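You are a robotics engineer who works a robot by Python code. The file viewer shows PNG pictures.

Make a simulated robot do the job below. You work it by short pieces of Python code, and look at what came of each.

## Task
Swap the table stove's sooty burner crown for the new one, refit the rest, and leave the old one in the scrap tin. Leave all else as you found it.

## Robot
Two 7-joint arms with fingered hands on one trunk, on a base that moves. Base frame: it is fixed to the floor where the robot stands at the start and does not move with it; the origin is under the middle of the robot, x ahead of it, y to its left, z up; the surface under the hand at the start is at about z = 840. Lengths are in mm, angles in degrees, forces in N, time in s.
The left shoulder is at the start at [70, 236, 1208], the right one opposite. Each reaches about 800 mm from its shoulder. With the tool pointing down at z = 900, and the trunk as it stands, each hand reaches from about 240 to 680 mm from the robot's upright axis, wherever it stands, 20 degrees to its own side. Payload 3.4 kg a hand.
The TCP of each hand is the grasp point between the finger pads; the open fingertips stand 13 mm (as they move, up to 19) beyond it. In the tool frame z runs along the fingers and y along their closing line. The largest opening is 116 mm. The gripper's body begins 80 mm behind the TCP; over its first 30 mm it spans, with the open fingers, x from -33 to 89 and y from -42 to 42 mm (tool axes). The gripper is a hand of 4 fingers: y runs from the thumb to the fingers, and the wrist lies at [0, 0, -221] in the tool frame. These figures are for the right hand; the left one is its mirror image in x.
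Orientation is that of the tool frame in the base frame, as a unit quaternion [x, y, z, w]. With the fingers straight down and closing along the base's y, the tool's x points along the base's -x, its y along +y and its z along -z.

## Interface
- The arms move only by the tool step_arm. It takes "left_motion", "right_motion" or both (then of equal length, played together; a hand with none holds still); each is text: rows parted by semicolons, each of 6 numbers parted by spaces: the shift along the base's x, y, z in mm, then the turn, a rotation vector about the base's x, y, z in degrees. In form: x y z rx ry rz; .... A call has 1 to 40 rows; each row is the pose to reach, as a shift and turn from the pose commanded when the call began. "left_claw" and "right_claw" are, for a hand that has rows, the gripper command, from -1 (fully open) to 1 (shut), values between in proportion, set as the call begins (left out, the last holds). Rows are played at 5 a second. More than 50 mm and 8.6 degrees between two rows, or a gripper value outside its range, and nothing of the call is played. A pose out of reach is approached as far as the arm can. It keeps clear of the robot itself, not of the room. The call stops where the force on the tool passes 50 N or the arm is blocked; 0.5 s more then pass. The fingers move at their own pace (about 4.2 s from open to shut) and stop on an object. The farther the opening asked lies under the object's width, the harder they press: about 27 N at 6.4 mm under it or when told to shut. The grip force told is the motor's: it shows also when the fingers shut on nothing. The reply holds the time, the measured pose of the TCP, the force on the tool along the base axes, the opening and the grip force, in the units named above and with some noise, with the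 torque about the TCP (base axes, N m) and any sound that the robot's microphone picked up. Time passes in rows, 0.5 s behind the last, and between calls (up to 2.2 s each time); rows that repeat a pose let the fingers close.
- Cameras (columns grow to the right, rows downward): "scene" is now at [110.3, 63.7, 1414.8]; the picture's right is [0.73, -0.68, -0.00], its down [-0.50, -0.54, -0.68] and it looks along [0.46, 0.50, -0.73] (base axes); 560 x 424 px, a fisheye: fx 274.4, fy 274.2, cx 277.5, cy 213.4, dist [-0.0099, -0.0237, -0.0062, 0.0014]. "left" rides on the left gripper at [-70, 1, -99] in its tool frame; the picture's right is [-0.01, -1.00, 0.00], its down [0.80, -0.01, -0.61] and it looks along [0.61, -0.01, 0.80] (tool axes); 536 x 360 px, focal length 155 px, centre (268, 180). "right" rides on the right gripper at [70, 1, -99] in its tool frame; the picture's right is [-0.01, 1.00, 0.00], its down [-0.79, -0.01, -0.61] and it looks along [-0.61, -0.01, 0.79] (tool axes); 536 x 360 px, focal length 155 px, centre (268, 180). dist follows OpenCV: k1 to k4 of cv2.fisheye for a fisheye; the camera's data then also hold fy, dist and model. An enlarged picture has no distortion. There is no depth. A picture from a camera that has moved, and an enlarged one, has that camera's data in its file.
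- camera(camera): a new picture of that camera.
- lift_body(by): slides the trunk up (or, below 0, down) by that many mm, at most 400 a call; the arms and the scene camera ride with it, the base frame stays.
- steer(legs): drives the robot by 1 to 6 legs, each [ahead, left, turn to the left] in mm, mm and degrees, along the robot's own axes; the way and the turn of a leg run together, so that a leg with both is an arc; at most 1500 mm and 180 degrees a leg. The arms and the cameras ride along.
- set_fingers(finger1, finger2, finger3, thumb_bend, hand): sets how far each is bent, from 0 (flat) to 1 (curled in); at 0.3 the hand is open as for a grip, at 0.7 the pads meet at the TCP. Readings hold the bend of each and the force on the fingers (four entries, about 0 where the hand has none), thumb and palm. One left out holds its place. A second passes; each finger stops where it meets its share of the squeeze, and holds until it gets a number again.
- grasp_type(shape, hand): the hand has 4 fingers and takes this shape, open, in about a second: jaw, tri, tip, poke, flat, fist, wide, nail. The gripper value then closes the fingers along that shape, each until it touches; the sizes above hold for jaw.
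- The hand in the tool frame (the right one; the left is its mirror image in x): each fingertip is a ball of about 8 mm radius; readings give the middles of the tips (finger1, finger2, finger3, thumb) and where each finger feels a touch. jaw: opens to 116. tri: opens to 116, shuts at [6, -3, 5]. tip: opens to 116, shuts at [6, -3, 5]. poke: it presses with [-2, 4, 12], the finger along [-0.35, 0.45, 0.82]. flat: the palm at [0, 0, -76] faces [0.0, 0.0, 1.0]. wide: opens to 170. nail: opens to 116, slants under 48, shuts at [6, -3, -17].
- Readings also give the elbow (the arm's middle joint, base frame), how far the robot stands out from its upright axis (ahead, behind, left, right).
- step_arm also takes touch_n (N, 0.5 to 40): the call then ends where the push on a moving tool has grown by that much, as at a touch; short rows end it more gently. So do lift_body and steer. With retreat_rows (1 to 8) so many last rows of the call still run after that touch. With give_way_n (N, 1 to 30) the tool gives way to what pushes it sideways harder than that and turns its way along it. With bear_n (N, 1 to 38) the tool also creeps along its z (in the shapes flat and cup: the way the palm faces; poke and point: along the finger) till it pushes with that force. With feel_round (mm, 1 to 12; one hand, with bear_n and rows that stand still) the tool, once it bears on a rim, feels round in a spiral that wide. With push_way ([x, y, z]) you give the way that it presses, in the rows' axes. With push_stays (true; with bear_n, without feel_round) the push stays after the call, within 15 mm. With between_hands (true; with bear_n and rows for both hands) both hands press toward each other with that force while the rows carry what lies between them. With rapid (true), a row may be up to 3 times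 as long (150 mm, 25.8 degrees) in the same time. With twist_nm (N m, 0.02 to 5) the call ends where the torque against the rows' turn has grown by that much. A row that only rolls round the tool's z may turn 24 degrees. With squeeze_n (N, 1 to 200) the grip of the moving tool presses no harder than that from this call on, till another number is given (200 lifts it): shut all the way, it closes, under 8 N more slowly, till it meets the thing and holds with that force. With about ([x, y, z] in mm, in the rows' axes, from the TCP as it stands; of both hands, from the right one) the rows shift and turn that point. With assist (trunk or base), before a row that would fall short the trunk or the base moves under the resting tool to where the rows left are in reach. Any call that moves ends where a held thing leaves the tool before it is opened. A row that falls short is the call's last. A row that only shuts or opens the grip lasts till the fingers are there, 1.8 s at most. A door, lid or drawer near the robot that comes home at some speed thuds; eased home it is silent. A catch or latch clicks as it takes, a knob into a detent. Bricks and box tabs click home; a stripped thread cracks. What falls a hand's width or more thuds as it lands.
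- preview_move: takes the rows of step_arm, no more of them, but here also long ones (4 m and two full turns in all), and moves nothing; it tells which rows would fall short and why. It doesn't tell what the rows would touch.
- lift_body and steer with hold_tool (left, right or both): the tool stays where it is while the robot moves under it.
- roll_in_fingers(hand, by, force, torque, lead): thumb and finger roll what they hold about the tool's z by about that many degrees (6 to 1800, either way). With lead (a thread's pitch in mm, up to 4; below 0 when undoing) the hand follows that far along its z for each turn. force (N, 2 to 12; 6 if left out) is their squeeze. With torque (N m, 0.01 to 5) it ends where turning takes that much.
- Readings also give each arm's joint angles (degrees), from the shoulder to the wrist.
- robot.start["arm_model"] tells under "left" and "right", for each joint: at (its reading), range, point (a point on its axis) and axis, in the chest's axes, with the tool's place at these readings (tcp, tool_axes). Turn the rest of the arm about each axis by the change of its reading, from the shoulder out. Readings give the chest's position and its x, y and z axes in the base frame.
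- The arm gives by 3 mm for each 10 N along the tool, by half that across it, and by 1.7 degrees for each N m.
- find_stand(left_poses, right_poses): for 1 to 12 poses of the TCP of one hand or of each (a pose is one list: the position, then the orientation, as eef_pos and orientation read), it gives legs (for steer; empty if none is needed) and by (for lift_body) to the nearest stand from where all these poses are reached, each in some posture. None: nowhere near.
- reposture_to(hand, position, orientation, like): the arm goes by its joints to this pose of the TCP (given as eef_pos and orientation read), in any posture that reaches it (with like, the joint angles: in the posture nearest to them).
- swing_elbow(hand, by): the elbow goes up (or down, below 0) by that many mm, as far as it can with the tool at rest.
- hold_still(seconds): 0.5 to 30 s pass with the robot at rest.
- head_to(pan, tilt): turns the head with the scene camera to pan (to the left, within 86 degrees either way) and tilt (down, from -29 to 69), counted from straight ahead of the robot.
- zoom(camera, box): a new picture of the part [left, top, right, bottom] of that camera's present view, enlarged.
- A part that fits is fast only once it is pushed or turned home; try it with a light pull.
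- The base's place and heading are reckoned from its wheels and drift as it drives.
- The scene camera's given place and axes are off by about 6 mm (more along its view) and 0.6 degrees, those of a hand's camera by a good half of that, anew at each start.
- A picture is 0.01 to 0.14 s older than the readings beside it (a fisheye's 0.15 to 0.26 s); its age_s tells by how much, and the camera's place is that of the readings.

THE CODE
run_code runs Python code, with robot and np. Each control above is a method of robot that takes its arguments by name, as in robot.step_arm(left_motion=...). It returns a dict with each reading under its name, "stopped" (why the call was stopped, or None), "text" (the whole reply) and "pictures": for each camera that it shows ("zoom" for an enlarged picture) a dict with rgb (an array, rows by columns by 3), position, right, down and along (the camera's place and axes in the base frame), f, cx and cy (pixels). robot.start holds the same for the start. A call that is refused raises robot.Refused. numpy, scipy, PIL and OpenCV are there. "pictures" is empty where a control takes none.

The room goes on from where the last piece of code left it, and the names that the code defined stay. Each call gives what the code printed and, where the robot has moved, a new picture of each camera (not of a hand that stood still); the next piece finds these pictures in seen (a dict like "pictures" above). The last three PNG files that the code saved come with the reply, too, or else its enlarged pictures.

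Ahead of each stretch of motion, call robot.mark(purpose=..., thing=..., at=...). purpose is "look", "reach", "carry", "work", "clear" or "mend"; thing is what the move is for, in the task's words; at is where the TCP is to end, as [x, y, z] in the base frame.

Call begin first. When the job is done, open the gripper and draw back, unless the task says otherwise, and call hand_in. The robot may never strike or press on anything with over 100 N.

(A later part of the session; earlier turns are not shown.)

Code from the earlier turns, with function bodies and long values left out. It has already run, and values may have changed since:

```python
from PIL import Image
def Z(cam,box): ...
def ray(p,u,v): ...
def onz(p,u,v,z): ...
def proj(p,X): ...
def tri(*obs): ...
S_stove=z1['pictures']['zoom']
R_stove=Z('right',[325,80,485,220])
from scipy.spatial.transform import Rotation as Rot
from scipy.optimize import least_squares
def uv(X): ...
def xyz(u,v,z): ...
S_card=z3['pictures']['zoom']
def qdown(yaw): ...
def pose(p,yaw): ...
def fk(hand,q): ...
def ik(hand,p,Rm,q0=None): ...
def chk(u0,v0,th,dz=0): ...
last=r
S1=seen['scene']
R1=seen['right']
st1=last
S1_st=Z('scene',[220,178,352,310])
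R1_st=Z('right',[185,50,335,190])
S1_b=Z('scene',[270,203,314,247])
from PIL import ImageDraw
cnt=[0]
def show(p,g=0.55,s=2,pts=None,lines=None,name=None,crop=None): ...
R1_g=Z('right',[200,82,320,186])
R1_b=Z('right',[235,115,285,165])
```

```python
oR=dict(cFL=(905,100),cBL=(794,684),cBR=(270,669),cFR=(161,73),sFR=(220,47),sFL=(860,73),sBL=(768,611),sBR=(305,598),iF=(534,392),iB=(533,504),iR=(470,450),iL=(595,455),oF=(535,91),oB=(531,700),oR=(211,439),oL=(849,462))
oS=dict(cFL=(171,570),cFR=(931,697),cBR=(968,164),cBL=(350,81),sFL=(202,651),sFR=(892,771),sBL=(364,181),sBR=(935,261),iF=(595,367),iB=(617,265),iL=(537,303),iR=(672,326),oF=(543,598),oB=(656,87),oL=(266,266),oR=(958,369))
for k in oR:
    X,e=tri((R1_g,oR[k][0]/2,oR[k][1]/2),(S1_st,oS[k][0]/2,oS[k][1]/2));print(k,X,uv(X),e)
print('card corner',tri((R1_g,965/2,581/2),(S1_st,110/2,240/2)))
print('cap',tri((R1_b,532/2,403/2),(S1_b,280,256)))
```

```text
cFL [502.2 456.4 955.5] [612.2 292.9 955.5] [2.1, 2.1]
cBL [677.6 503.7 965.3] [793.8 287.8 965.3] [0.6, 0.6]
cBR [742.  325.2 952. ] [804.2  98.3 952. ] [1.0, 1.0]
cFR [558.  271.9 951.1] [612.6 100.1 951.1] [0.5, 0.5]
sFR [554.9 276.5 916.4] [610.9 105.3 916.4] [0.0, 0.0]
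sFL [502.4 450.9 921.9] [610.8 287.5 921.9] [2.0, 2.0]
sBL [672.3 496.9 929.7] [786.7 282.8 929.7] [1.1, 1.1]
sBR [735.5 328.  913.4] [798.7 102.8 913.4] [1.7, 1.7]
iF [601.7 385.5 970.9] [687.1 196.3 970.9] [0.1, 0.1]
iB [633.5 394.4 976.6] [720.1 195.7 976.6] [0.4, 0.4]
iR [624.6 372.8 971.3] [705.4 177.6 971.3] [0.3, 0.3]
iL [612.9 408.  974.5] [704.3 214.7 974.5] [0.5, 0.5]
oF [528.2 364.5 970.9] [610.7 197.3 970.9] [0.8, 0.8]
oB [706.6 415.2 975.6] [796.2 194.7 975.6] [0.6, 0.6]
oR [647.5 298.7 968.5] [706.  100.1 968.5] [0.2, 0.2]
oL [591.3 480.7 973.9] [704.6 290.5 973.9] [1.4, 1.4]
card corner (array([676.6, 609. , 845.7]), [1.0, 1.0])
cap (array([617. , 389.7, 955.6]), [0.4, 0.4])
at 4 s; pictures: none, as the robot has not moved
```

```python
CMD={'right':[np.array([549.8,387.0,1163.8]),qdown(19.0)],'left':[np.array([313.1,740.2,1094.8]),qdown(19.0)]}
LOG=[]
def yawof(R): 
    m=(R*Rot.from_quat([0,1,0,0]).inv()); return m.as_euler('ZYX',degrees=True)
def path(hand,wps,vmax=38.,wmax=7.,blend=30.,nmin=2):
    p0,R0_=CMD[hand]
    P=[p0]+[np.array(w[0],float) for w in wps]
    Rs=[R0_]+[(qdown(w[1]) if np.isscalar(w[1]) else w[1]) for w in wps]
    k=vmax/wmax
    X=np.array([np.r_[p-p0,k*np.degrees((R*R0_.inv()).as_rotvec())] for p,R in zip(P,Rs)])
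    pts=[X[0]]
    for i in range(1,len(X)-1):
        a,b,c=X[i-1],X[i],X[i+1];la=np.linalg.norm(b-a);lc=np.linalg.norm(c-b)
        bl=wps[i-1][2] if len(wps[i-1])>2 else blend
        s=b+(a-b)*min(bl/la,0.5);e=b+(c-b)*min(bl/lc,0.5)
        for t in np.linspace(0,1,15): pts.append((1-t)**2*s+2*t*(1-t)*b+t*t*e)
    pts.append(X[-1]);pts=np.array(pts)
    d=np.diff(pts,axis=0);ds=np.maximum(np.linalg.norm(d[:,:3],axis=1),np.linalg.norm(d[:,3:],axis=1))
    S=np.r_[0,np.cumsum(ds)];L=S[-1]
    n=nmin
    while True:
        w=np.minimum(1,np.minimum(np.arange(1,n+1)/2.5,(np.arange(n,0,-1)-0.3)/3.))
        if L/w.sum()<=vmax: break
        n+=1
    s=np.cumsum(w)/w.sum()*L
    rows=np.array([np.interp(s,S,pts[:,j]) for j in range(6)]).T;rows[:,3:]/=k
    return rows
def txt(rows): return '; '.join(' '.join(f'{x:.2f}' for x in r) for r in rows)
def rep(r,hand):
    print(hand,'t',r['time_s'],'stopped:',r['stopped'],'pos',r[hand+'_eef_pos'],'ypr',yawof(Rot.from_quat(r[hand+'_orientation'])),'cmd',CMD[hand][0],yawof(CMD[hand][1]))
    print('   F',r[hand+'_wrist_force'],'T',r[hand+'_torque'],'w',r[hand+'_grip_width'],'gf',r[hand+'_finger_force'],r[hand+'_finger forces'])
    print('   tips',r[hand+'_fingertips'],'q',r[hand+'_joint angles'],'elbow',r[hand+'_elbow'])
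    for k in r:
        if k not in robot.start: print('   *',k,r[k])
    for l in r['text'].split('\n'):
        if l.split(':')[0] not in r: print('   >',l)
def step(rows,claw=None,**kw):
    global last
    a={}
    n=max(len(v) for v in rows.values())
    for h,v in rows.items():
        v=np.array(v,float);v=np.vstack([v]+[v[-1:]]*(n-len(v)));rows[h]=v;a[h+'_motion']=txt(v)
    for h,c in (claw or {}).items(): a[h+'_claw']=float(c)
    r=robot.step_arm(**a,**kw);last=r;LOG.append(r)
    for h,v in rows.items():
        if r['stopped'] or any(k in kw for k in ('bear_n','give_way_n')):
            CMD[h]=[np.array(r[h+'_eef_pos']),Rot.from_quat(r[h+'_orientation'])]
        else:
            CMD[h]=[CMD[h][0]+v[-1,:3],Rot.from_rotvec(np.radians(v[-1,3:]))*CMD[h][1]]
        rep(r,h)
    return r
def go(hand,wps,claw=None,vmax=38.,wmax=7.,blend=30.,**kw):
    return step({hand:path(hand,wps,vmax,wmax,blend)},None if claw is None else {hand:claw},**kw)
def cw(w): return 1-2*w/116.
def mark(p,t,at): robot.mark(purpose=p,thing=t,at=[round(float(x),1) for x in at])
G=np.array([616.,390.,966.])
rows=path('right',[([615,390,1025],61.0)]);print(rows)
print(robot.preview_move(right_motion=txt(rows))['text'])
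mark('reach','grate (pan support) of the table stove',G)
r=step({'right':rows},{'right':cw(88)})
```

```text
[[   3.8    0.2   -8.     0.     0.     2.4]
 [  11.3    0.5  -24.1    0.     0.     7.3]
 [  20.8    1.   -44.3    0.     0.    13.4]
 [  30.2    1.4  -64.4    0.     0.    19.5]
 [  39.7    1.8  -84.5    0.     0.    25.6]
 [  49.1    2.3 -104.6    0.     0.    31.7]
 [  57.6    2.7 -122.7    0.     0.    37.1]
 [  63.     2.9 -134.1    0.     0.    40.6]
 [  65.2    3.  -138.8    0.     0.    42. ]]
every row is in reach
right fingertips at the last pose, as now bent (base frame): [[547.0, 404.0, 1021.0], [566.0, 437.0, 1021.0], [681.0, 373.0, 1021.0], [663.0, 340.0, 1021.0]]
right t 6.8 stopped: None pos [614.0, 388.4, 1024.8] ypr [61.   0.4 -0. ] cmd [ 615.  390. 1025.] [61.  0.  0.]
   F [1.0, 0.5, 0.2] T [-0.03, 0.02, 0.01] w 87.6 gf 0.1 [0.0, 0.0, 0.0, 0.0, 0.1, 0.0]
   tips [[19.1, 51.4, 4.7], [-19.2, 51.9, 4.7], [-18.5, -51.7, 5.7], [19.3, -52.4, 4.7]] q [91.0, -1.1, -83.0, 56.2, 87.0, -96.6, -74.8] elbow [513.6, 100.8, 1214.7]
   * right joints allow a turn about the tool's z of [250.0, -90.0]
at 7 s; pictures: scene, right
```

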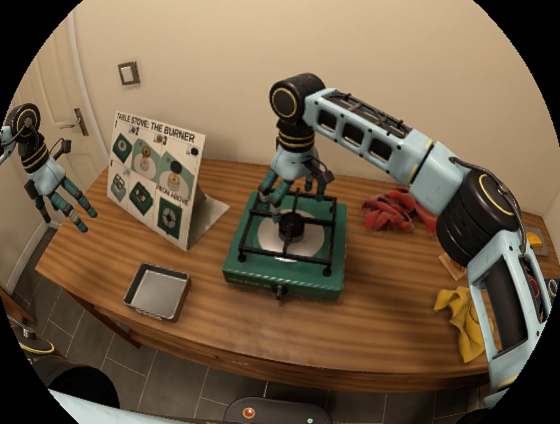

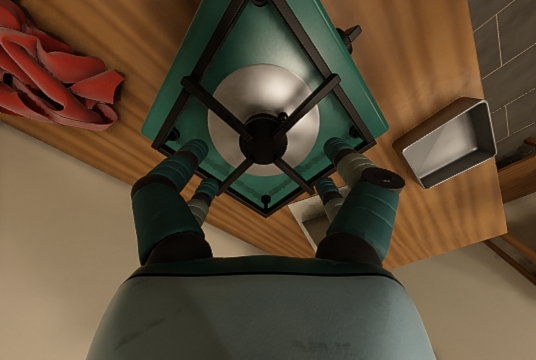

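```python
st2=last;R2=seen['right'];S2=seen['scene']
R2_g=Z('right',[140,60,390,228]);R2_b=Z('right',[215,100,311,170]);S2_st=Z('scene',[220,160,360,300])
show(R2_g);show(R2_b);show(S2_st)
print(R2['position'],S2['position'],S2['along']*1000,S1['along']*1000)
```

```text
[ 579.   328.4 1125.6] [ 246.6  238.4 1414.8] [ 605.3  307.4 -734.2] [ 605.4  307.4 -734.1]
at 7 s; pictures: v004.png, v005.png, v006.png
```

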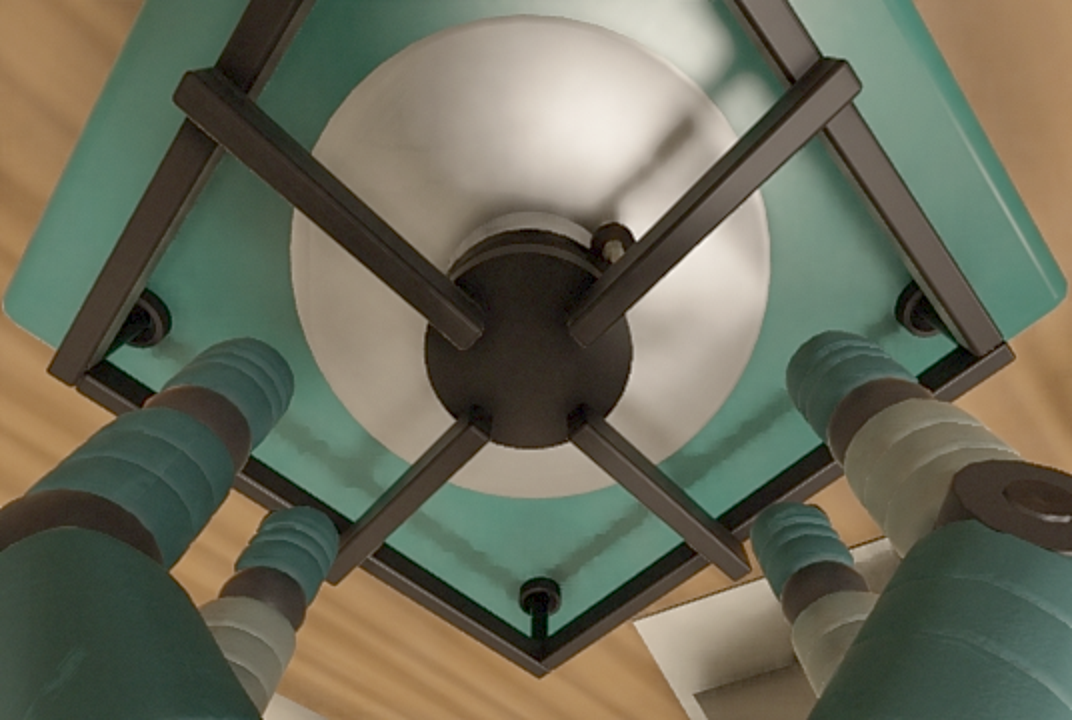

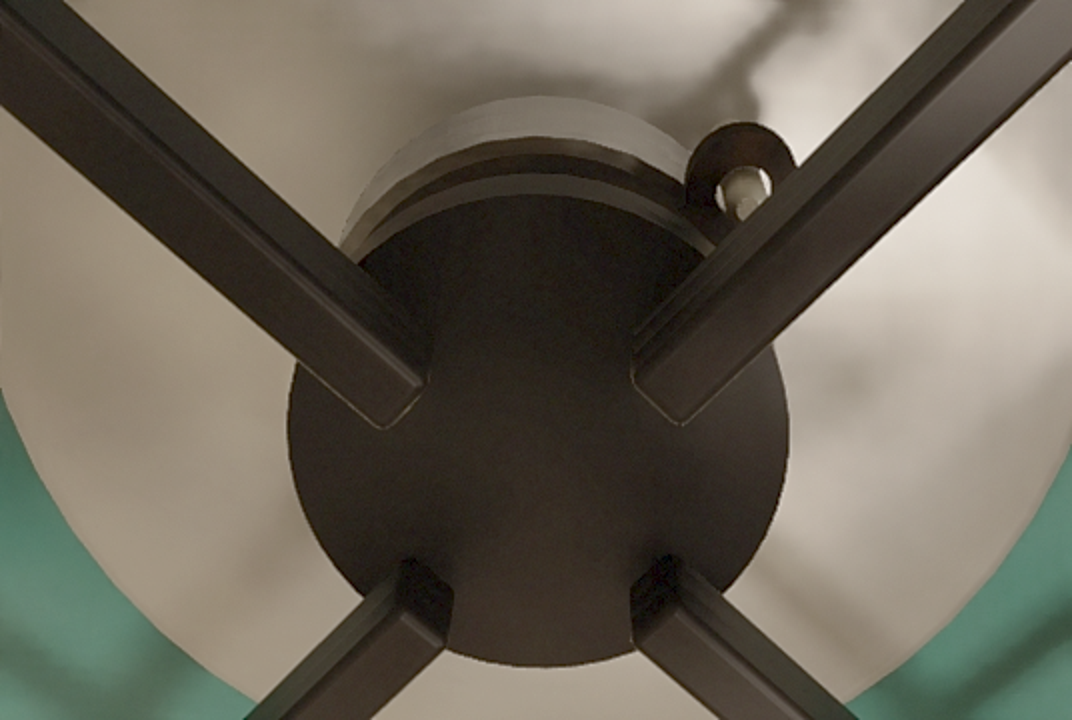

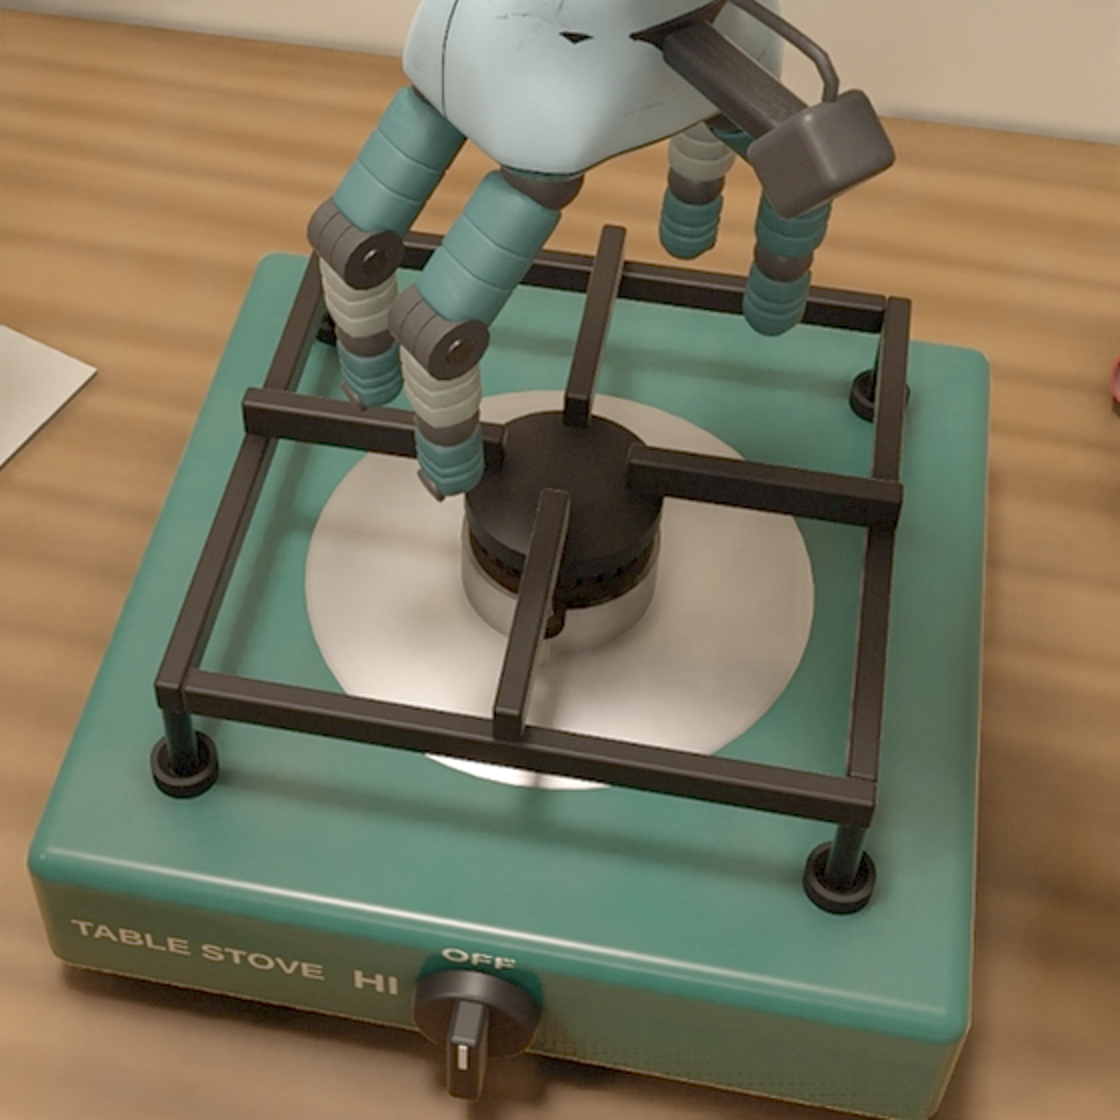

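```python
def corr(p,c,vn=None,dr=None):
    M=np.array([p['right'],p['down'],p['along']]).T
    u_,_,vt=np.linalg.svd(M);M=u_@vt
    pos=np.array(p['position'])+M@c[:3];M=M@Rot.from_rotvec(np.radians(c[3:])).as_matrix()
    if vn is not None:
        pos=pos+vn[:3];M=Rot.from_rotvec(np.radians(vn[3:])).as_matrix()@M
    if dr is not None:
        Rz=Rot.from_euler('z',dr[2],degrees=True).as_matrix();pos=Rz@pos+[dr[0],dr[1],0];M=Rz@M
    q=dict(p);q.update(position=pos,right=M[:,0],down=M[:,1],along=M[:,2]);return q
PAR={}  # name: [value, prior mean, prior sigma]
def par(n,v,s=1e3):
    v=np.atleast_1d(np.array(v,float));PAR[n]=[v.copy(),v.copy(),np.ones_like(v)*s]
par('scene',np.zeros(6),np.array([4,4,8,.4,.4,.4]));par('right',np.zeros(6),np.array([2.2,2.2,4,.25,.25,.25]));par('left',np.zeros(6),np.array([2.2,2.2,4,.25,.25,.25]))
par('drift',np.zeros(3),np.array([8,8,.8]))
par('grate',[616,390,16]);par('gdim',[95,957,972,18,95]);par('stove',[616,390,16]);par('sdim',[90,918])
OBS=[]  # (cam, view, pic, u, v, fn, sigma px)
def view(n):
    if 'v'+n not in PAR: par('v'+n,np.zeros(6),np.array([.6,.6,.6,.08,.08,.08]))
def ob(cam,vw,pic,u,v,fn,s=0.8):
    view(vw);OBS.append((cam,vw,pic,u,v,fn,s))
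SG={'F':(-1,0),'B':(1,0),'L':(0,1),'R':(0,-1),'FL':(-1,1),'FR':(-1,-1),'BL':(1,1),'BR':(1,-1)}
def loc(g,a,b,z):
    c,s=np.cos(np.radians(g[2])),np.sin(np.radians(g[2]));return np.array([g[0]+c*a-s*b,g[1]+s*a+c*b,z])
def gp(k):
    a,b=SG[k[1:]]
    def f(P):
        d=P['gdim']
        if k[0]=='c': return loc(P['grate'],a*d[0],b*d[0],d[1])
        if k[0]=='i': return loc(P['grate'],a*d[3],b*d[3],d[2])
        if k[0]=='o': return loc(P['grate'],a*d[4],b*d[4],d[2])
        if k[0]=='s': return loc(P['stove'],a*P['sdim'][0],b*P['sdim'][0],P['sdim'][1])
    return f
def fp(n,init=None):
    if n not in PAR: par(n,init)
    return lambda P:P[n]
def toolpt(r,hand,t): return np.array(r[hand+'_eef_pos'])+Rot.from_quat(r[hand+'_orientation']).apply(t)
EXTRA=[]
def cp(P,cam,vw,pic): return corr(pic,P[cam],P.get('v'+vw) if vw else None,P['drift'] if vw in('S0','R0','L0') else None)
def solve(verbose=True):
    names=list(PAR);sz=np.cumsum([0]+[len(PAR[n][0]) for n in names])
    x0=np.concatenate([PAR[n][0] for n in names]);m=np.concatenate([PAR[n][1] for n in names]);s=np.concatenate([PAR[n][2] for n in names])
    def un(x): return {n:x[sz[i]:sz[i+1]] for i,n in enumerate(names)}
    def f(x):
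        P=un(x);res=[];C={}
        for cam,vw,pic,u,v,fn,sg in OBS:
            k=(id(pic),vw)
            if k not in C: C[k]=cp(P,cam,vw,pic)
            res.append((proj(C[k],fn(P))-[u,v])/sg)
        for e in EXTRA: res.append(np.atleast_1d(e(P)))
        return np.concatenate(res+[(x-m)/s])
    o=least_squares(f,x0,loss='soft_l1',f_scale=2.,max_nfev=30)
    sd=un(np.sqrt(np.diag(np.linalg.pinv(o.jac.T@o.jac))));P=un(o.x)
    for n in names: PAR[n][0]=P[n].copy()
    if verbose:
        for n in names: print(n,np.round(P[n],2).tolist(),'+-',np.round(sd[n],1).tolist())
        e=o.fun[:2*len(OBS)].reshape(-1,2);print('rms',np.sqrt((e**2).mean()),[(i,OBS[i][1],OBS[i][3]*2,OBS[i][4]*2,np.round(e[i],1).tolist()) for i in range(len(OBS)) if np.linalg.norm(e[i])>3])
    return P
for k,(u,v) in oR.items(): ob('right','R1',R1_g,u/2,v/2,gp(k))
for k,(u,v) in oS.items(): ob('scene','S1',S1_st,u/2,v/2,gp(k))
for k,(u,v) in dict(cBR=(47,373),cFL=(1017,354),cBL=(543,678),sBL=(540,598),oR=(181,93),oF=(853,80),oL=(744,575)).items(): ob('right','R2',R2_g,u/2,v/2,gp(k))
for k,(u,v) in dict(iR=(404,408),iF=(658,402),iB=(422,630),iL=(658,628)).items(): ob('right','R2',R2_b,u/2,v/2,gp(k),1.2)
for k,(u,v) in dict(sFL=(118,281),sBL=(227,156),sFR=(356,376),cBL=(230,113),cBR=(461,185),cFL=(112,241),cFR=(372,341),oL=(177,157),oB=(344,132),oR=(424,241),oF=(238,272)).items(): ob('scene','S0',S_stove,u,v,gp(k),1.2)
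for k,(u,v) in dict(sFL=(383,102),sBL=(319,264),cFL=(438,112),cBL=(353,290),oL=(404,221),oF=(311,152),oB=(259,317)).items(): ob('right','R0',R_stove,u,v,gp(k),1.2)
f=fp('cardc',[676,609,842])
ob('right','R1',R1_g,965/2,581/2,f);ob('scene','S1',S1_st,55,120,f);ob('right','R2',R2_g,317,311,f);ob('scene','S0',S_stove,131.5,177,f);ob('scene','S0',S_card,494,433,f)
for t,(u,v) in zip([(19,52,5),(-19,52,5),(-19,-52,5),(19,-52,5)],[(449,468),(369,380),(690,230),(775,305)]):
    ob('scene','S1',S2_st,u/2,v/2,(lambda X:(lambda P:X+P['vR2'][:3]))(toolpt(st2,'right',t)),2.5)
def tipres(P):
    c=cp(P,'right',None,R2_g)
    return np.concatenate([(proj(c,toolpt(st2,'right',t))-np.array(o)/2)/3. for t,o in zip([(19,52,5),(-19,52,5),(-19,-52,5),(19,-52,5)],[(838,378),(793,543),(298,546),(243,385)])])
EXTRA.append(tipres)
P=solve();print(tipres(P)*3)
```

```text
scene [4.08, 1.91, 8.46, 0.17, -0.41, -0.33] +- [1.8, 1.4, 2.4, 0.1, 0.2, 0.2]
right [0.35, 0.18, -2.81, -0.16, -0.02, 0.22] +- [0.6, 0.5, 1.0, 0.1, 0.1, 0.2]
left [-0.0, 0.0, -0.0, 0.0, -0.0, -0.0] +- [2.2, 2.2, 4.0, 0.2, 0.3, 0.2]
drift [1.23, 1.39, -0.06] +- [1.8, 1.8, 0.1]
grate [620.81, 392.02, 16.28] +- [1.0, 0.8, 0.2]
gdim [95.25, 956.17, 970.15, 18.79, 95.13] +- [0.5, 1.5, 1.4, 0.2, 0.5]
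stove [618.14, 390.86, 16.11] +- [1.2, 0.9, 0.2]
sdim [91.22, 919.05] +- [0.5, 1.8]
vR1 [0.57, 0.82, -0.1, 0.04, -0.02, 0.05] +- [0.6, 0.6, 0.5, 0.1, 0.1, 0.1]
vS1 [0.06, -0.1, -0.01, 0.0, -0.02, 0.02] +- [0.6, 0.6, 0.6, 0.1, 0.1, 0.1]
vR2 [-0.66, -0.68, 0.17, 0.01, -0.01, -0.07] +- [0.6, 0.6, 0.5, 0.1, 0.1, 0.1]
vS0 [-0.03, 0.01, -0.05, -0.0, 0.02, 0.0] +- [0.6, 0.6, 0.6, 0.1, 0.1, 0.1]
vR0 [0.04, -0.0, -0.01, -0.01, 0.02, -0.0] +- [0.6, 0.6, 0.6, 0.1, 0.1, 0.1]
cardc [680.77, 614.44, 840.1] +- [2.0, 2.3, 2.8]
rms 1.0043933108733487 [(4, 'R1', 220.0, 47.0, [-1.3, 3.2]), (5, 'R1', 860.0, 73.0, [0.3, 4.9]), (7, 'R1', 305.0, 598.0, [-3.3, -1.4])]
[-1.8 -0.4 -1.9 -0.4  0.6  0.5  2.4 -0.6]
at 7 s; pictures: none, as the robot has not moved
```

```python
from scipy.ndimage import map_coordinates,gaussian_filter
def circ(c,r,a0=0,a1=360,n=73):
    a=np.radians(np.linspace(a0,a1,n));return np.array([c[0]+r*np.cos(a),c[1]+r*np.sin(a),c[2]+0*a]).T
def rays(p,uvs):
    uvs=np.array(uvs,float);x=(uvs[:,0]-p['cx'])/p['f'];y=(uvs[:,1]-p['cy'])/p['f']
    return np.outer(x,p['right'])+np.outer(y,p['down'])+p['along']
def onzs(p,uvs,z):
    d=rays(p,uvs);return p['position']+d*((z-p['position'][2])/d[:,2])[:,None]
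def edges(p,curve,w=4,thr=0.03):
    img=gaussian_filter(np.log(p['rgb'].astype(float)+8),(0.7,0.7,0))
    q=np.array([proj(p,X) for X in curve]);t=np.gradient(q,axis=0);t/=np.linalg.norm(t,axis=1)[:,None];nn=np.c_[t[:,1],-t[:,0]]
    out=[];s=np.arange(-w,w+.01,.25);H,W=img.shape[:2]
    for a,n_,t_ in zip(q,nn,t):
        if not(w<a[0]<W-w and w<a[1]<H-w): continue
        pr=0
        for k in (-1.5,0,1.5):
            pts=a+np.outer(s,n_)+k*t_-0.5
            pr=pr+np.array([map_coordinates(img[...,c],[pts[:,1],pts[:,0]],order=1,mode='nearest') for c in range(3)])/3
        g=np.linalg.norm(gaussian_filter(np.gradient(pr,axis=1)*4,(0,2)),axis=0);i=g.argmax()
        if g[i]>thr and 1<i<len(s)-2: out.append(a+s[i]*n_)
    return np.array(out)
def addcirc(cam,vw,pic,uvs,fn,s=0.5):
    view(vw);uvs=np.array(uvs,float);k=s*max(1,np.sqrt(len(uvs)/10))
    def e(P):
        c=cp(P,cam,vw,pic);C,r=fn(P);X=onzs(c,uvs,C[2])
        return (np.linalg.norm(X[:,:2]-C[:2],axis=1)-r)*c['f']/((C-c['position'])@c['along'])/k
    EXTRA.append(e);return e
par('cap',[619,391,953,27.5]);capf=lambda P:(P['cap'][:3],P['cap'][3])
par('plate',[914,70]);platef=lambda P:(np.r_[P['stove'][:2],P['plate'][0]],P['plate'][1])
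n0=len(EXTRA)
addcirc('right','R1',R1_b,np.array([(337,403),(727,403),(532,586),(575,224)])/2,capf)
addcirc('right','R2',R2_b,np.array([(288,425),(790,425),(540,194),(540,668)])/2,capf)
addcirc('scene','S1',S1_b,[(180,256),(381,256),(280,180),(280,333)],capf)
addcirc('right','R1',R1_g,np.array([(310,340),(768,340),(560,127),(555,570)])/2,platef)
addcirc('right','R2',R2_g,np.array([(291,245),(771,245),(533,14),(533,498)])/2,platef)
addcirc('scene','S1',S1_st,np.array([(330,455),(866,480),(600,260),(595,681)])/2,platef)
P=solve(False)
del EXTRA[n0:]
for cam,vw,pic,fn in [('right','R1',R1_b,capf),('right','R2',R2_b,capf),('scene','S1',S1_b,capf),('right','R1',R1_g,platef),('right','R2',R2_g,platef),('scene','S1',S1_st,platef)]:
    addcirc(cam,vw,pic,edges(cp(P,cam,vw,pic),circ(*fn(P)),2.5),fn)
P=solve()
def stove_lines(P):
    L=[circ(*capf(P)),circ(*platef(P))]+[circ(gp('s'+k)(P),9) for k in ('FL','FR','BL','BR')]
    L.append([gp('c'+k)(P) for k in ('FL','FR','BR','BL','FL')]);L+=[[gp('i'+k)(P),gp('o'+k)(P)] for k in 'FBLR'];return L
for cam,vw,pic in [('right','R1',R1_g),('right','R2',R2_g),('scene','S1',S1_st)]: show(cp(P,cam,vw,pic),lines=stove_lines(P))
```

```text
scene [3.83, 2.94, 8.28, 0.26, -0.37, -0.38] +- [1.7, 1.3, 2.2, 0.1, 0.2, 0.2]
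right [0.42, 0.28, -2.76, -0.13, -0.03, 0.25] +- [0.6, 0.5, 1.0, 0.1, 0.1, 0.2]
left [-0.0, -0.0, 0.0, -0.0, 0.0, -0.0] +- [2.2, 2.2, 4.0, 0.2, 0.2, 0.2]
drift [1.16, 1.22, -0.07] +- [1.7, 1.8, 0.1]
grate [620.78, 391.96, 16.28] +- [0.9, 0.8, 0.2]
gdim [95.25, 956.22, 970.24, 18.78, 95.12] +- [0.5, 1.5, 1.4, 0.1, 0.5]
stove [620.58, 391.73, 16.14] +- [1.0, 0.8, 0.2]
sdim [91.89, 916.28] +- [0.5, 1.6]
vR1 [0.47, 0.88, -0.19, 0.03, -0.01, 0.06] +- [0.6, 0.6, 0.5, 0.1, 0.1, 0.1]
vS1 [0.08, -0.11, 0.03, 0.01, -0.05, 0.01] +- [0.6, 0.6, 0.6, 0.1, 0.1, 0.1]
vR2 [-0.58, -0.7, 0.26, 0.01, 0.01, -0.07] +- [0.6, 0.6, 0.5, 0.1, 0.1, 0.1]
vS0 [-0.07, 0.01, -0.1, -0.01, 0.03, 0.01] +- [0.6, 0.6, 0.6, 0.1, 0.1, 0.1]
vR0 [0.08, -0.0, -0.0, -0.02, 0.0, -0.01] +- [0.6, 0.6, 0.6, 0.1, 0.1, 0.1]
cardc [680.48, 613.93, 840.76] +- [1.9, 2.1, 2.7]
cap [620.72, 391.78, 952.83, 29.39] +- [0.9, 0.8, 1.5, 0.1]
plate [911.27, 77.85] +- [1.7, 0.4]
rms 1.3406183823980842 [(4, 'R1', 220.0, 47.0, [-0.4, 8.0]), (5, 'R1', 860.0, 73.0, [-0.4, 9.1])]
at 7 s; pictures: v007.png, v008.png, v009.png
```

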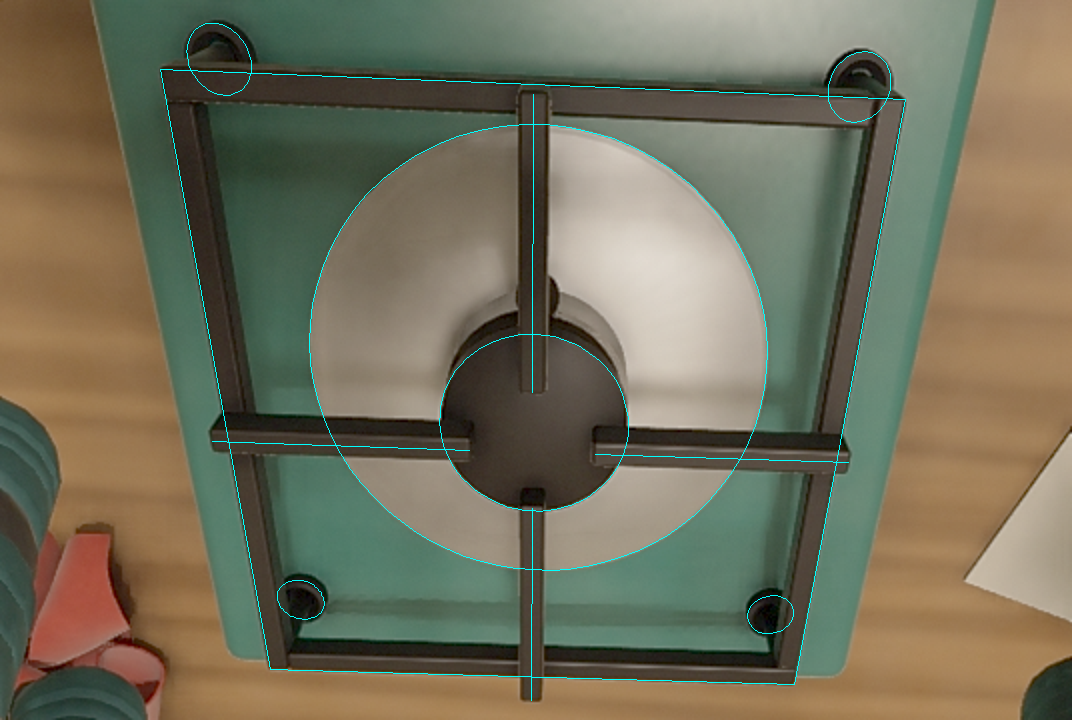

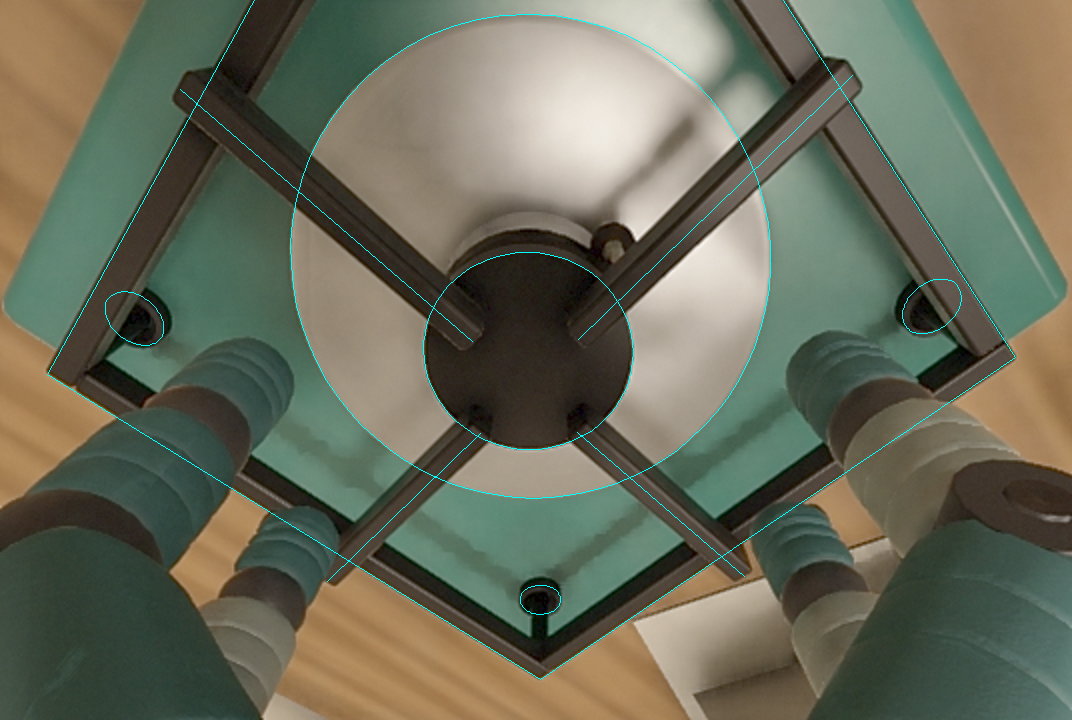

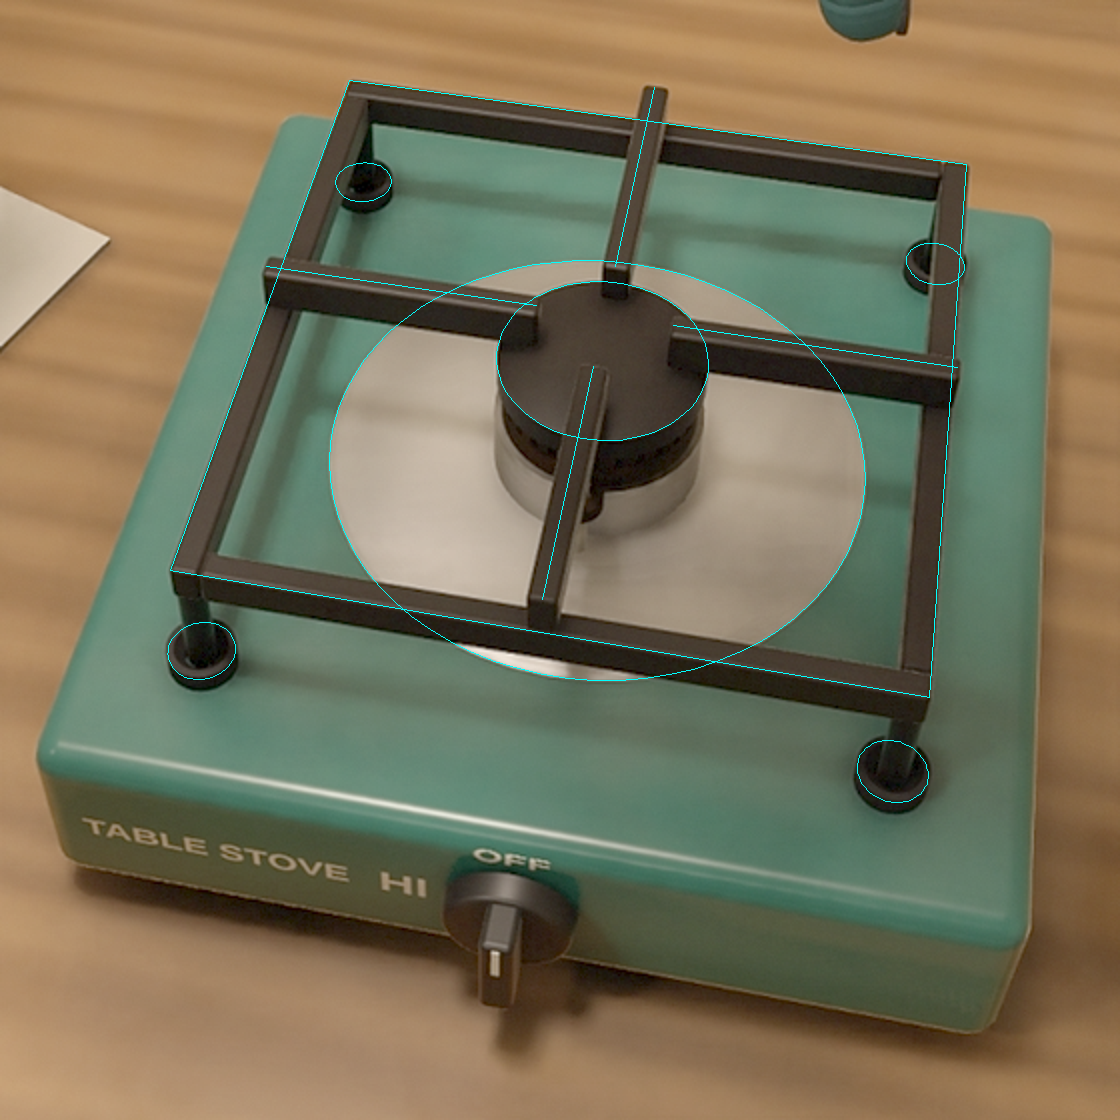

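```python
OBS[:]=[o for i,o in enumerate(OBS) if i not in (4,5)]
C0=np.array([620.7,391.8,0])
mark('reach','grate (pan support) of the table stove',[620.7,391.8,965])
r=go('right',[([621.5,393.0,995],61.2),([621.5,393.0,965],61.2)],claw=cw(72),vmax=22)
st3=r
R3_g=Z('right',[140,100,390,268]);show(cp(P,'right',None,R3_g),lines=stove_lines(P))
def fkpose(r,hand):
    p,R,_=fk(hand,r[hand+'_joint angles']);A=np.array(r['chest axes']).T
    return np.array(r['chest position'])+A@p,Rot.from_matrix(A@R)
for s_ in (robot.start,st1,st2,st3): print(fkpose(s_,'right')[0],yawof(fkpose(s_,'right')[1]),s_['right_eef_pos'],s_['chest position'])
```

```text
right t 8.2 stopped: None pos [622.1, 391.8, 965.5] ypr [61.   0.4 -0. ] cmd [621.5 393.  965. ] [61.2  0.   0. ]
   F [0.5, 0.2, 0.0] T [0.03, -0.03, 0.01] w 72.0 gf 0.2 [0.0, 0.2, 0.0, 0.0, 0.0, 0.0]
   tips [[18.9, 44.1, 4.8], [-19.2, 44.3, 5.0], [-19.2, -44.0, 5.6], [19.2, -43.4, 4.5]] q [85.1, -2.3, -85.3, 53.0, 83.1, -91.2, -76.9] elbow [507.2, 107.6, 1185.3]
   * right joints allow a turn about the tool's z of [250.0, -90.0]
[ 468.1   53.5 1164.5] [-0.  0.  0.] [471.3, 55.9, 1163.8] [1.9, 2.2, 1207.4]
[ 548.6  385.3 1165.2] [18.9 -0.1 -0. ] [549.8, 387.3, 1163.6] [124.7, 184.8, 1207.6]
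[ 612.5  387.  1026.4] [61.   0.3  0. ] [614.0, 388.4, 1024.8] [124.9, 184.7, 1207.5]
[620.5 389.8 966.8] [60.9  0.2 -0.1] [622.1, 391.8, 965.5] [124.9, 184.8, 1207.5]
at 8 s; pictures: scene, right, v010.png
```

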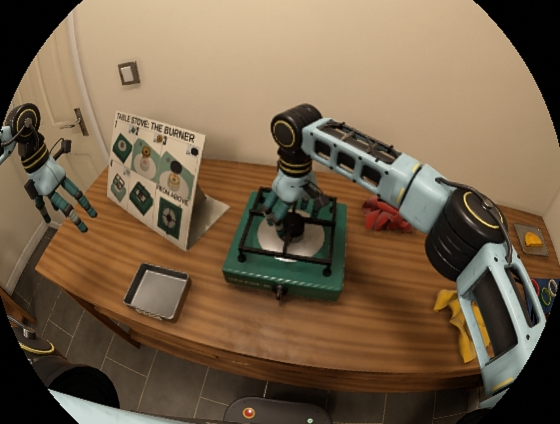

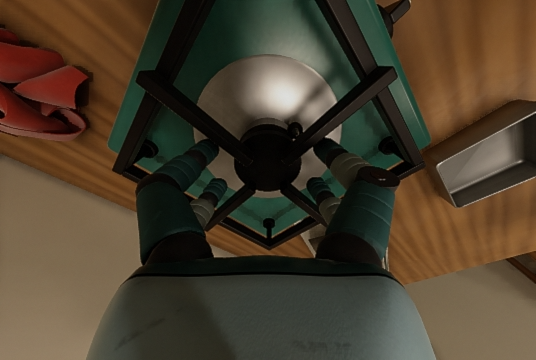

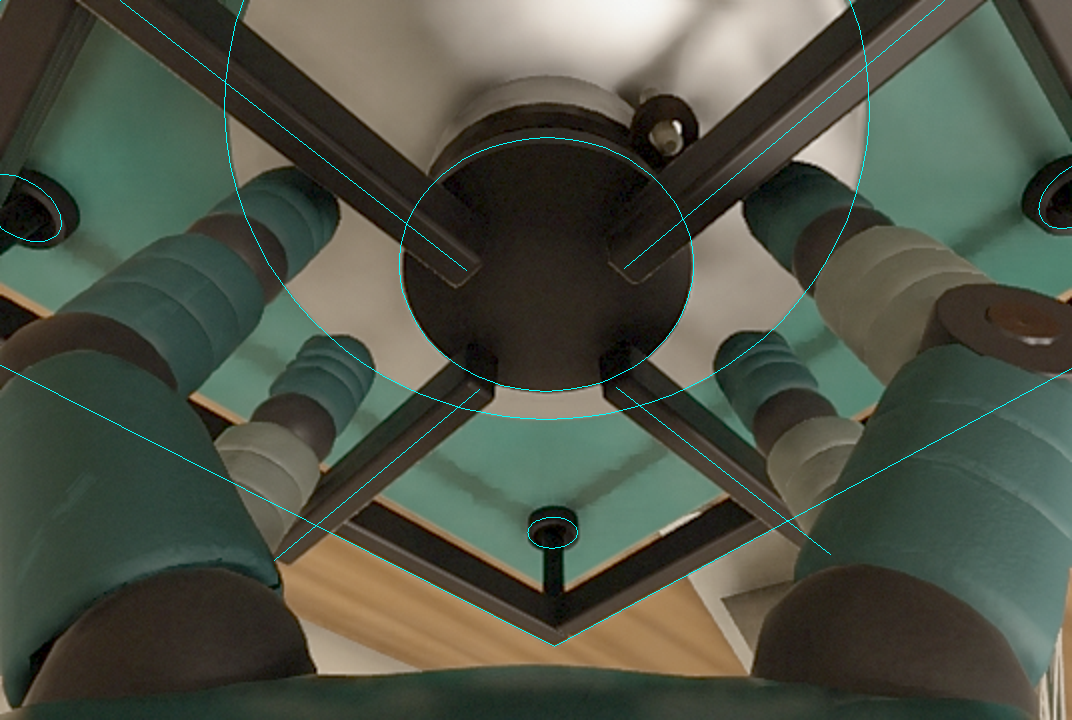

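```python
r=step({'right':[[-0.8,0,0,0,0,0]]*6},{'right':cw(40)},squeeze_n=27)
st4=r
R4_g=Z('right',[140,100,390,268]);show(cp(P,'right',None,R4_g),lines=stove_lines(P))
```

```text
right t 10.1 stopped: None pos [620.5, 393.5, 964.9] ypr [61.   0.4 -0. ] cmd [620.7 393.  965. ] [61.2  0.   0. ]
   F [1.4, -0.6, 0.0] T [0.03, 0.05, 0.07] w 46.6 gf 27.1 [25.0, 23.5, 24.3, 0.0, 27.5, 0.1]
   tips [[18.5, 32.4, 4.7], [-19.0, 30.1, 4.1], [-19.1, -30.6, 4.5], [16.4, -30.9, 3.6]] q [85.0, -2.2, -85.3, 53.4, 83.1, -91.1, -76.7] elbow [511.7, 106.7, 1187.2]
   * left_mean force [0.14, -0.18, -0.16]
   * right_mean force [1.4, 0.87, -0.07]
   * right_touch [[22.4, 28.9, 4.2], [-21.1, 25.5, 3.5], [-21.5, -25.8, 3.7], [20.5, -26.9, 4.4]]
   * right joints allow a turn about the tool's z of [250.0, -90.0]
at 10 s; pictures: scene, right, v011.png
```

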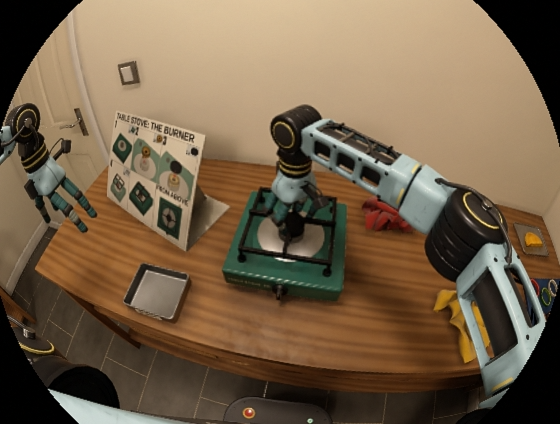

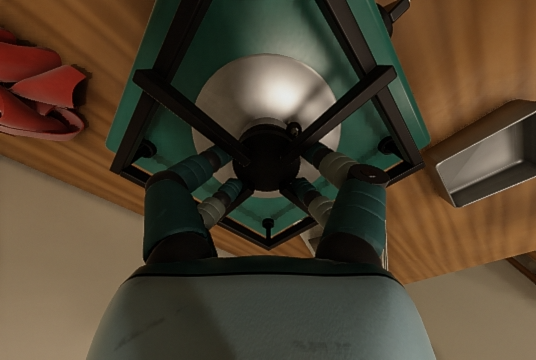

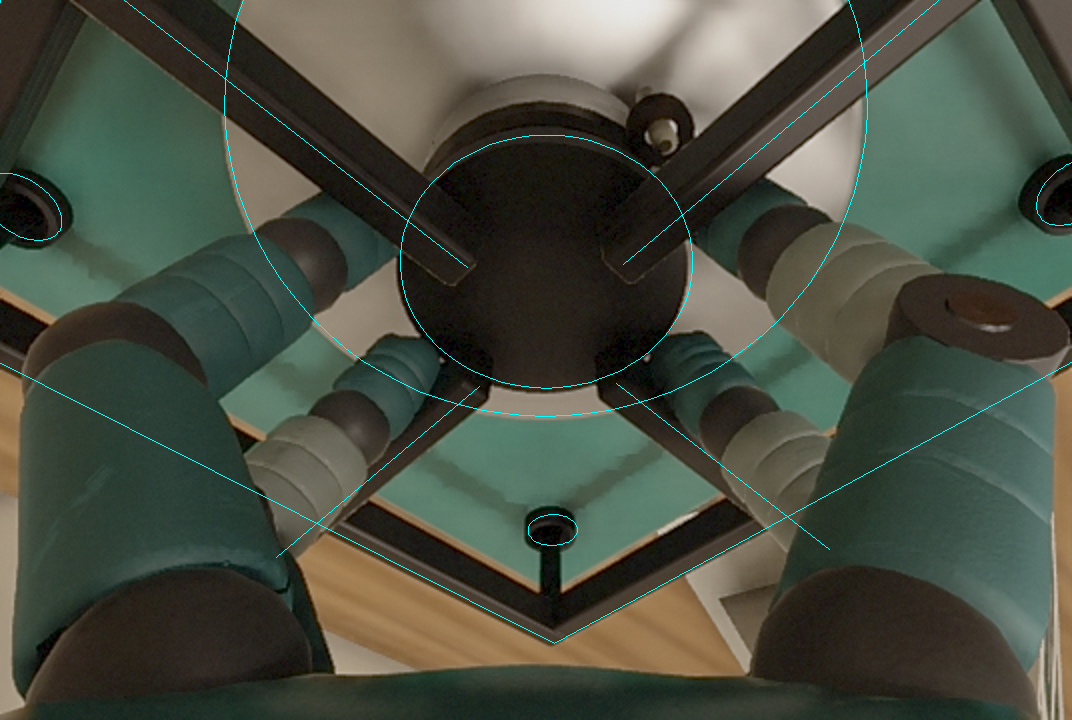

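```python
GT=xyz(680,-58,895)
cS1=cp(P,'scene','S1',S1);cR1=cp(P,'right','R1',R1)
print('yellow',[uv(onz(cS1,*p,845)) for p in [(435,290),(433,315),(450,288)]],uv(onz(cR1,97,90,845)),uv(onz(cR1,92,66,845)))
print('red',[uv(onz(cS1,*p,845)) for p in [(364,228),(380,231),(410,233),(435,236)]])
mark('carry','grate (pan support) to the free table place',GT)
r=go('right',[(CMD['right'][0]+[0,0,45],61.2)],vmax=14)
st5=r
R5_g=Z('right',[140,100,390,268]);show(R5_g);S5=Z('scene',[220,160,360,300]);show(S5)
```

```text
yellow [array([ 640. , -187.7,  845. ]), array([ 569.1, -174.1,  845. ]), array([ 649. , -237.5,  845. ])] [ 630.5 -193.4  845. ] [ 584.1 -174.9  845. ]
red [array([815.7,   7.3, 845. ]), array([812.9, -39.6, 845. ]), array([ 821.2, -133.6,  845. ]), array([ 823.2, -218.9,  845. ])]
right t 11.9 stopped: None pos [621.5, 393.0, 1011.2] ypr [61.   0.5  0. ] cmd [ 620.7  393.  1010. ] [61.2  0.   0. ]
   F [0.2, -0.3, -8.1] T [-0.01, -0.02, 0.03] w 46.6 gf 26.8 [25.0, 24.0, 24.5, 0.0, 26.9, 0.1]
   tips [[18.5, 32.4, 4.7], [-19.0, 30.1, 4.1], [-19.1, -30.6, 4.5], [16.4, -30.9, 3.6]] q [90.5, -2.2, -84.4, 53.4, 87.0, -95.0, -76.5] elbow [510.1, 104.6, 1210.8]
   * right_touch [[21.6, 28.6, 4.0], [-21.7, 26.9, 3.6], [-21.3, -26.5, 4.0], [19.6, -27.4, 4.5]]
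   * right joints allow a turn about the tool's z of [250.0, -90.0]
at 12 s; pictures: scene, right, v012.png, v013.png
```

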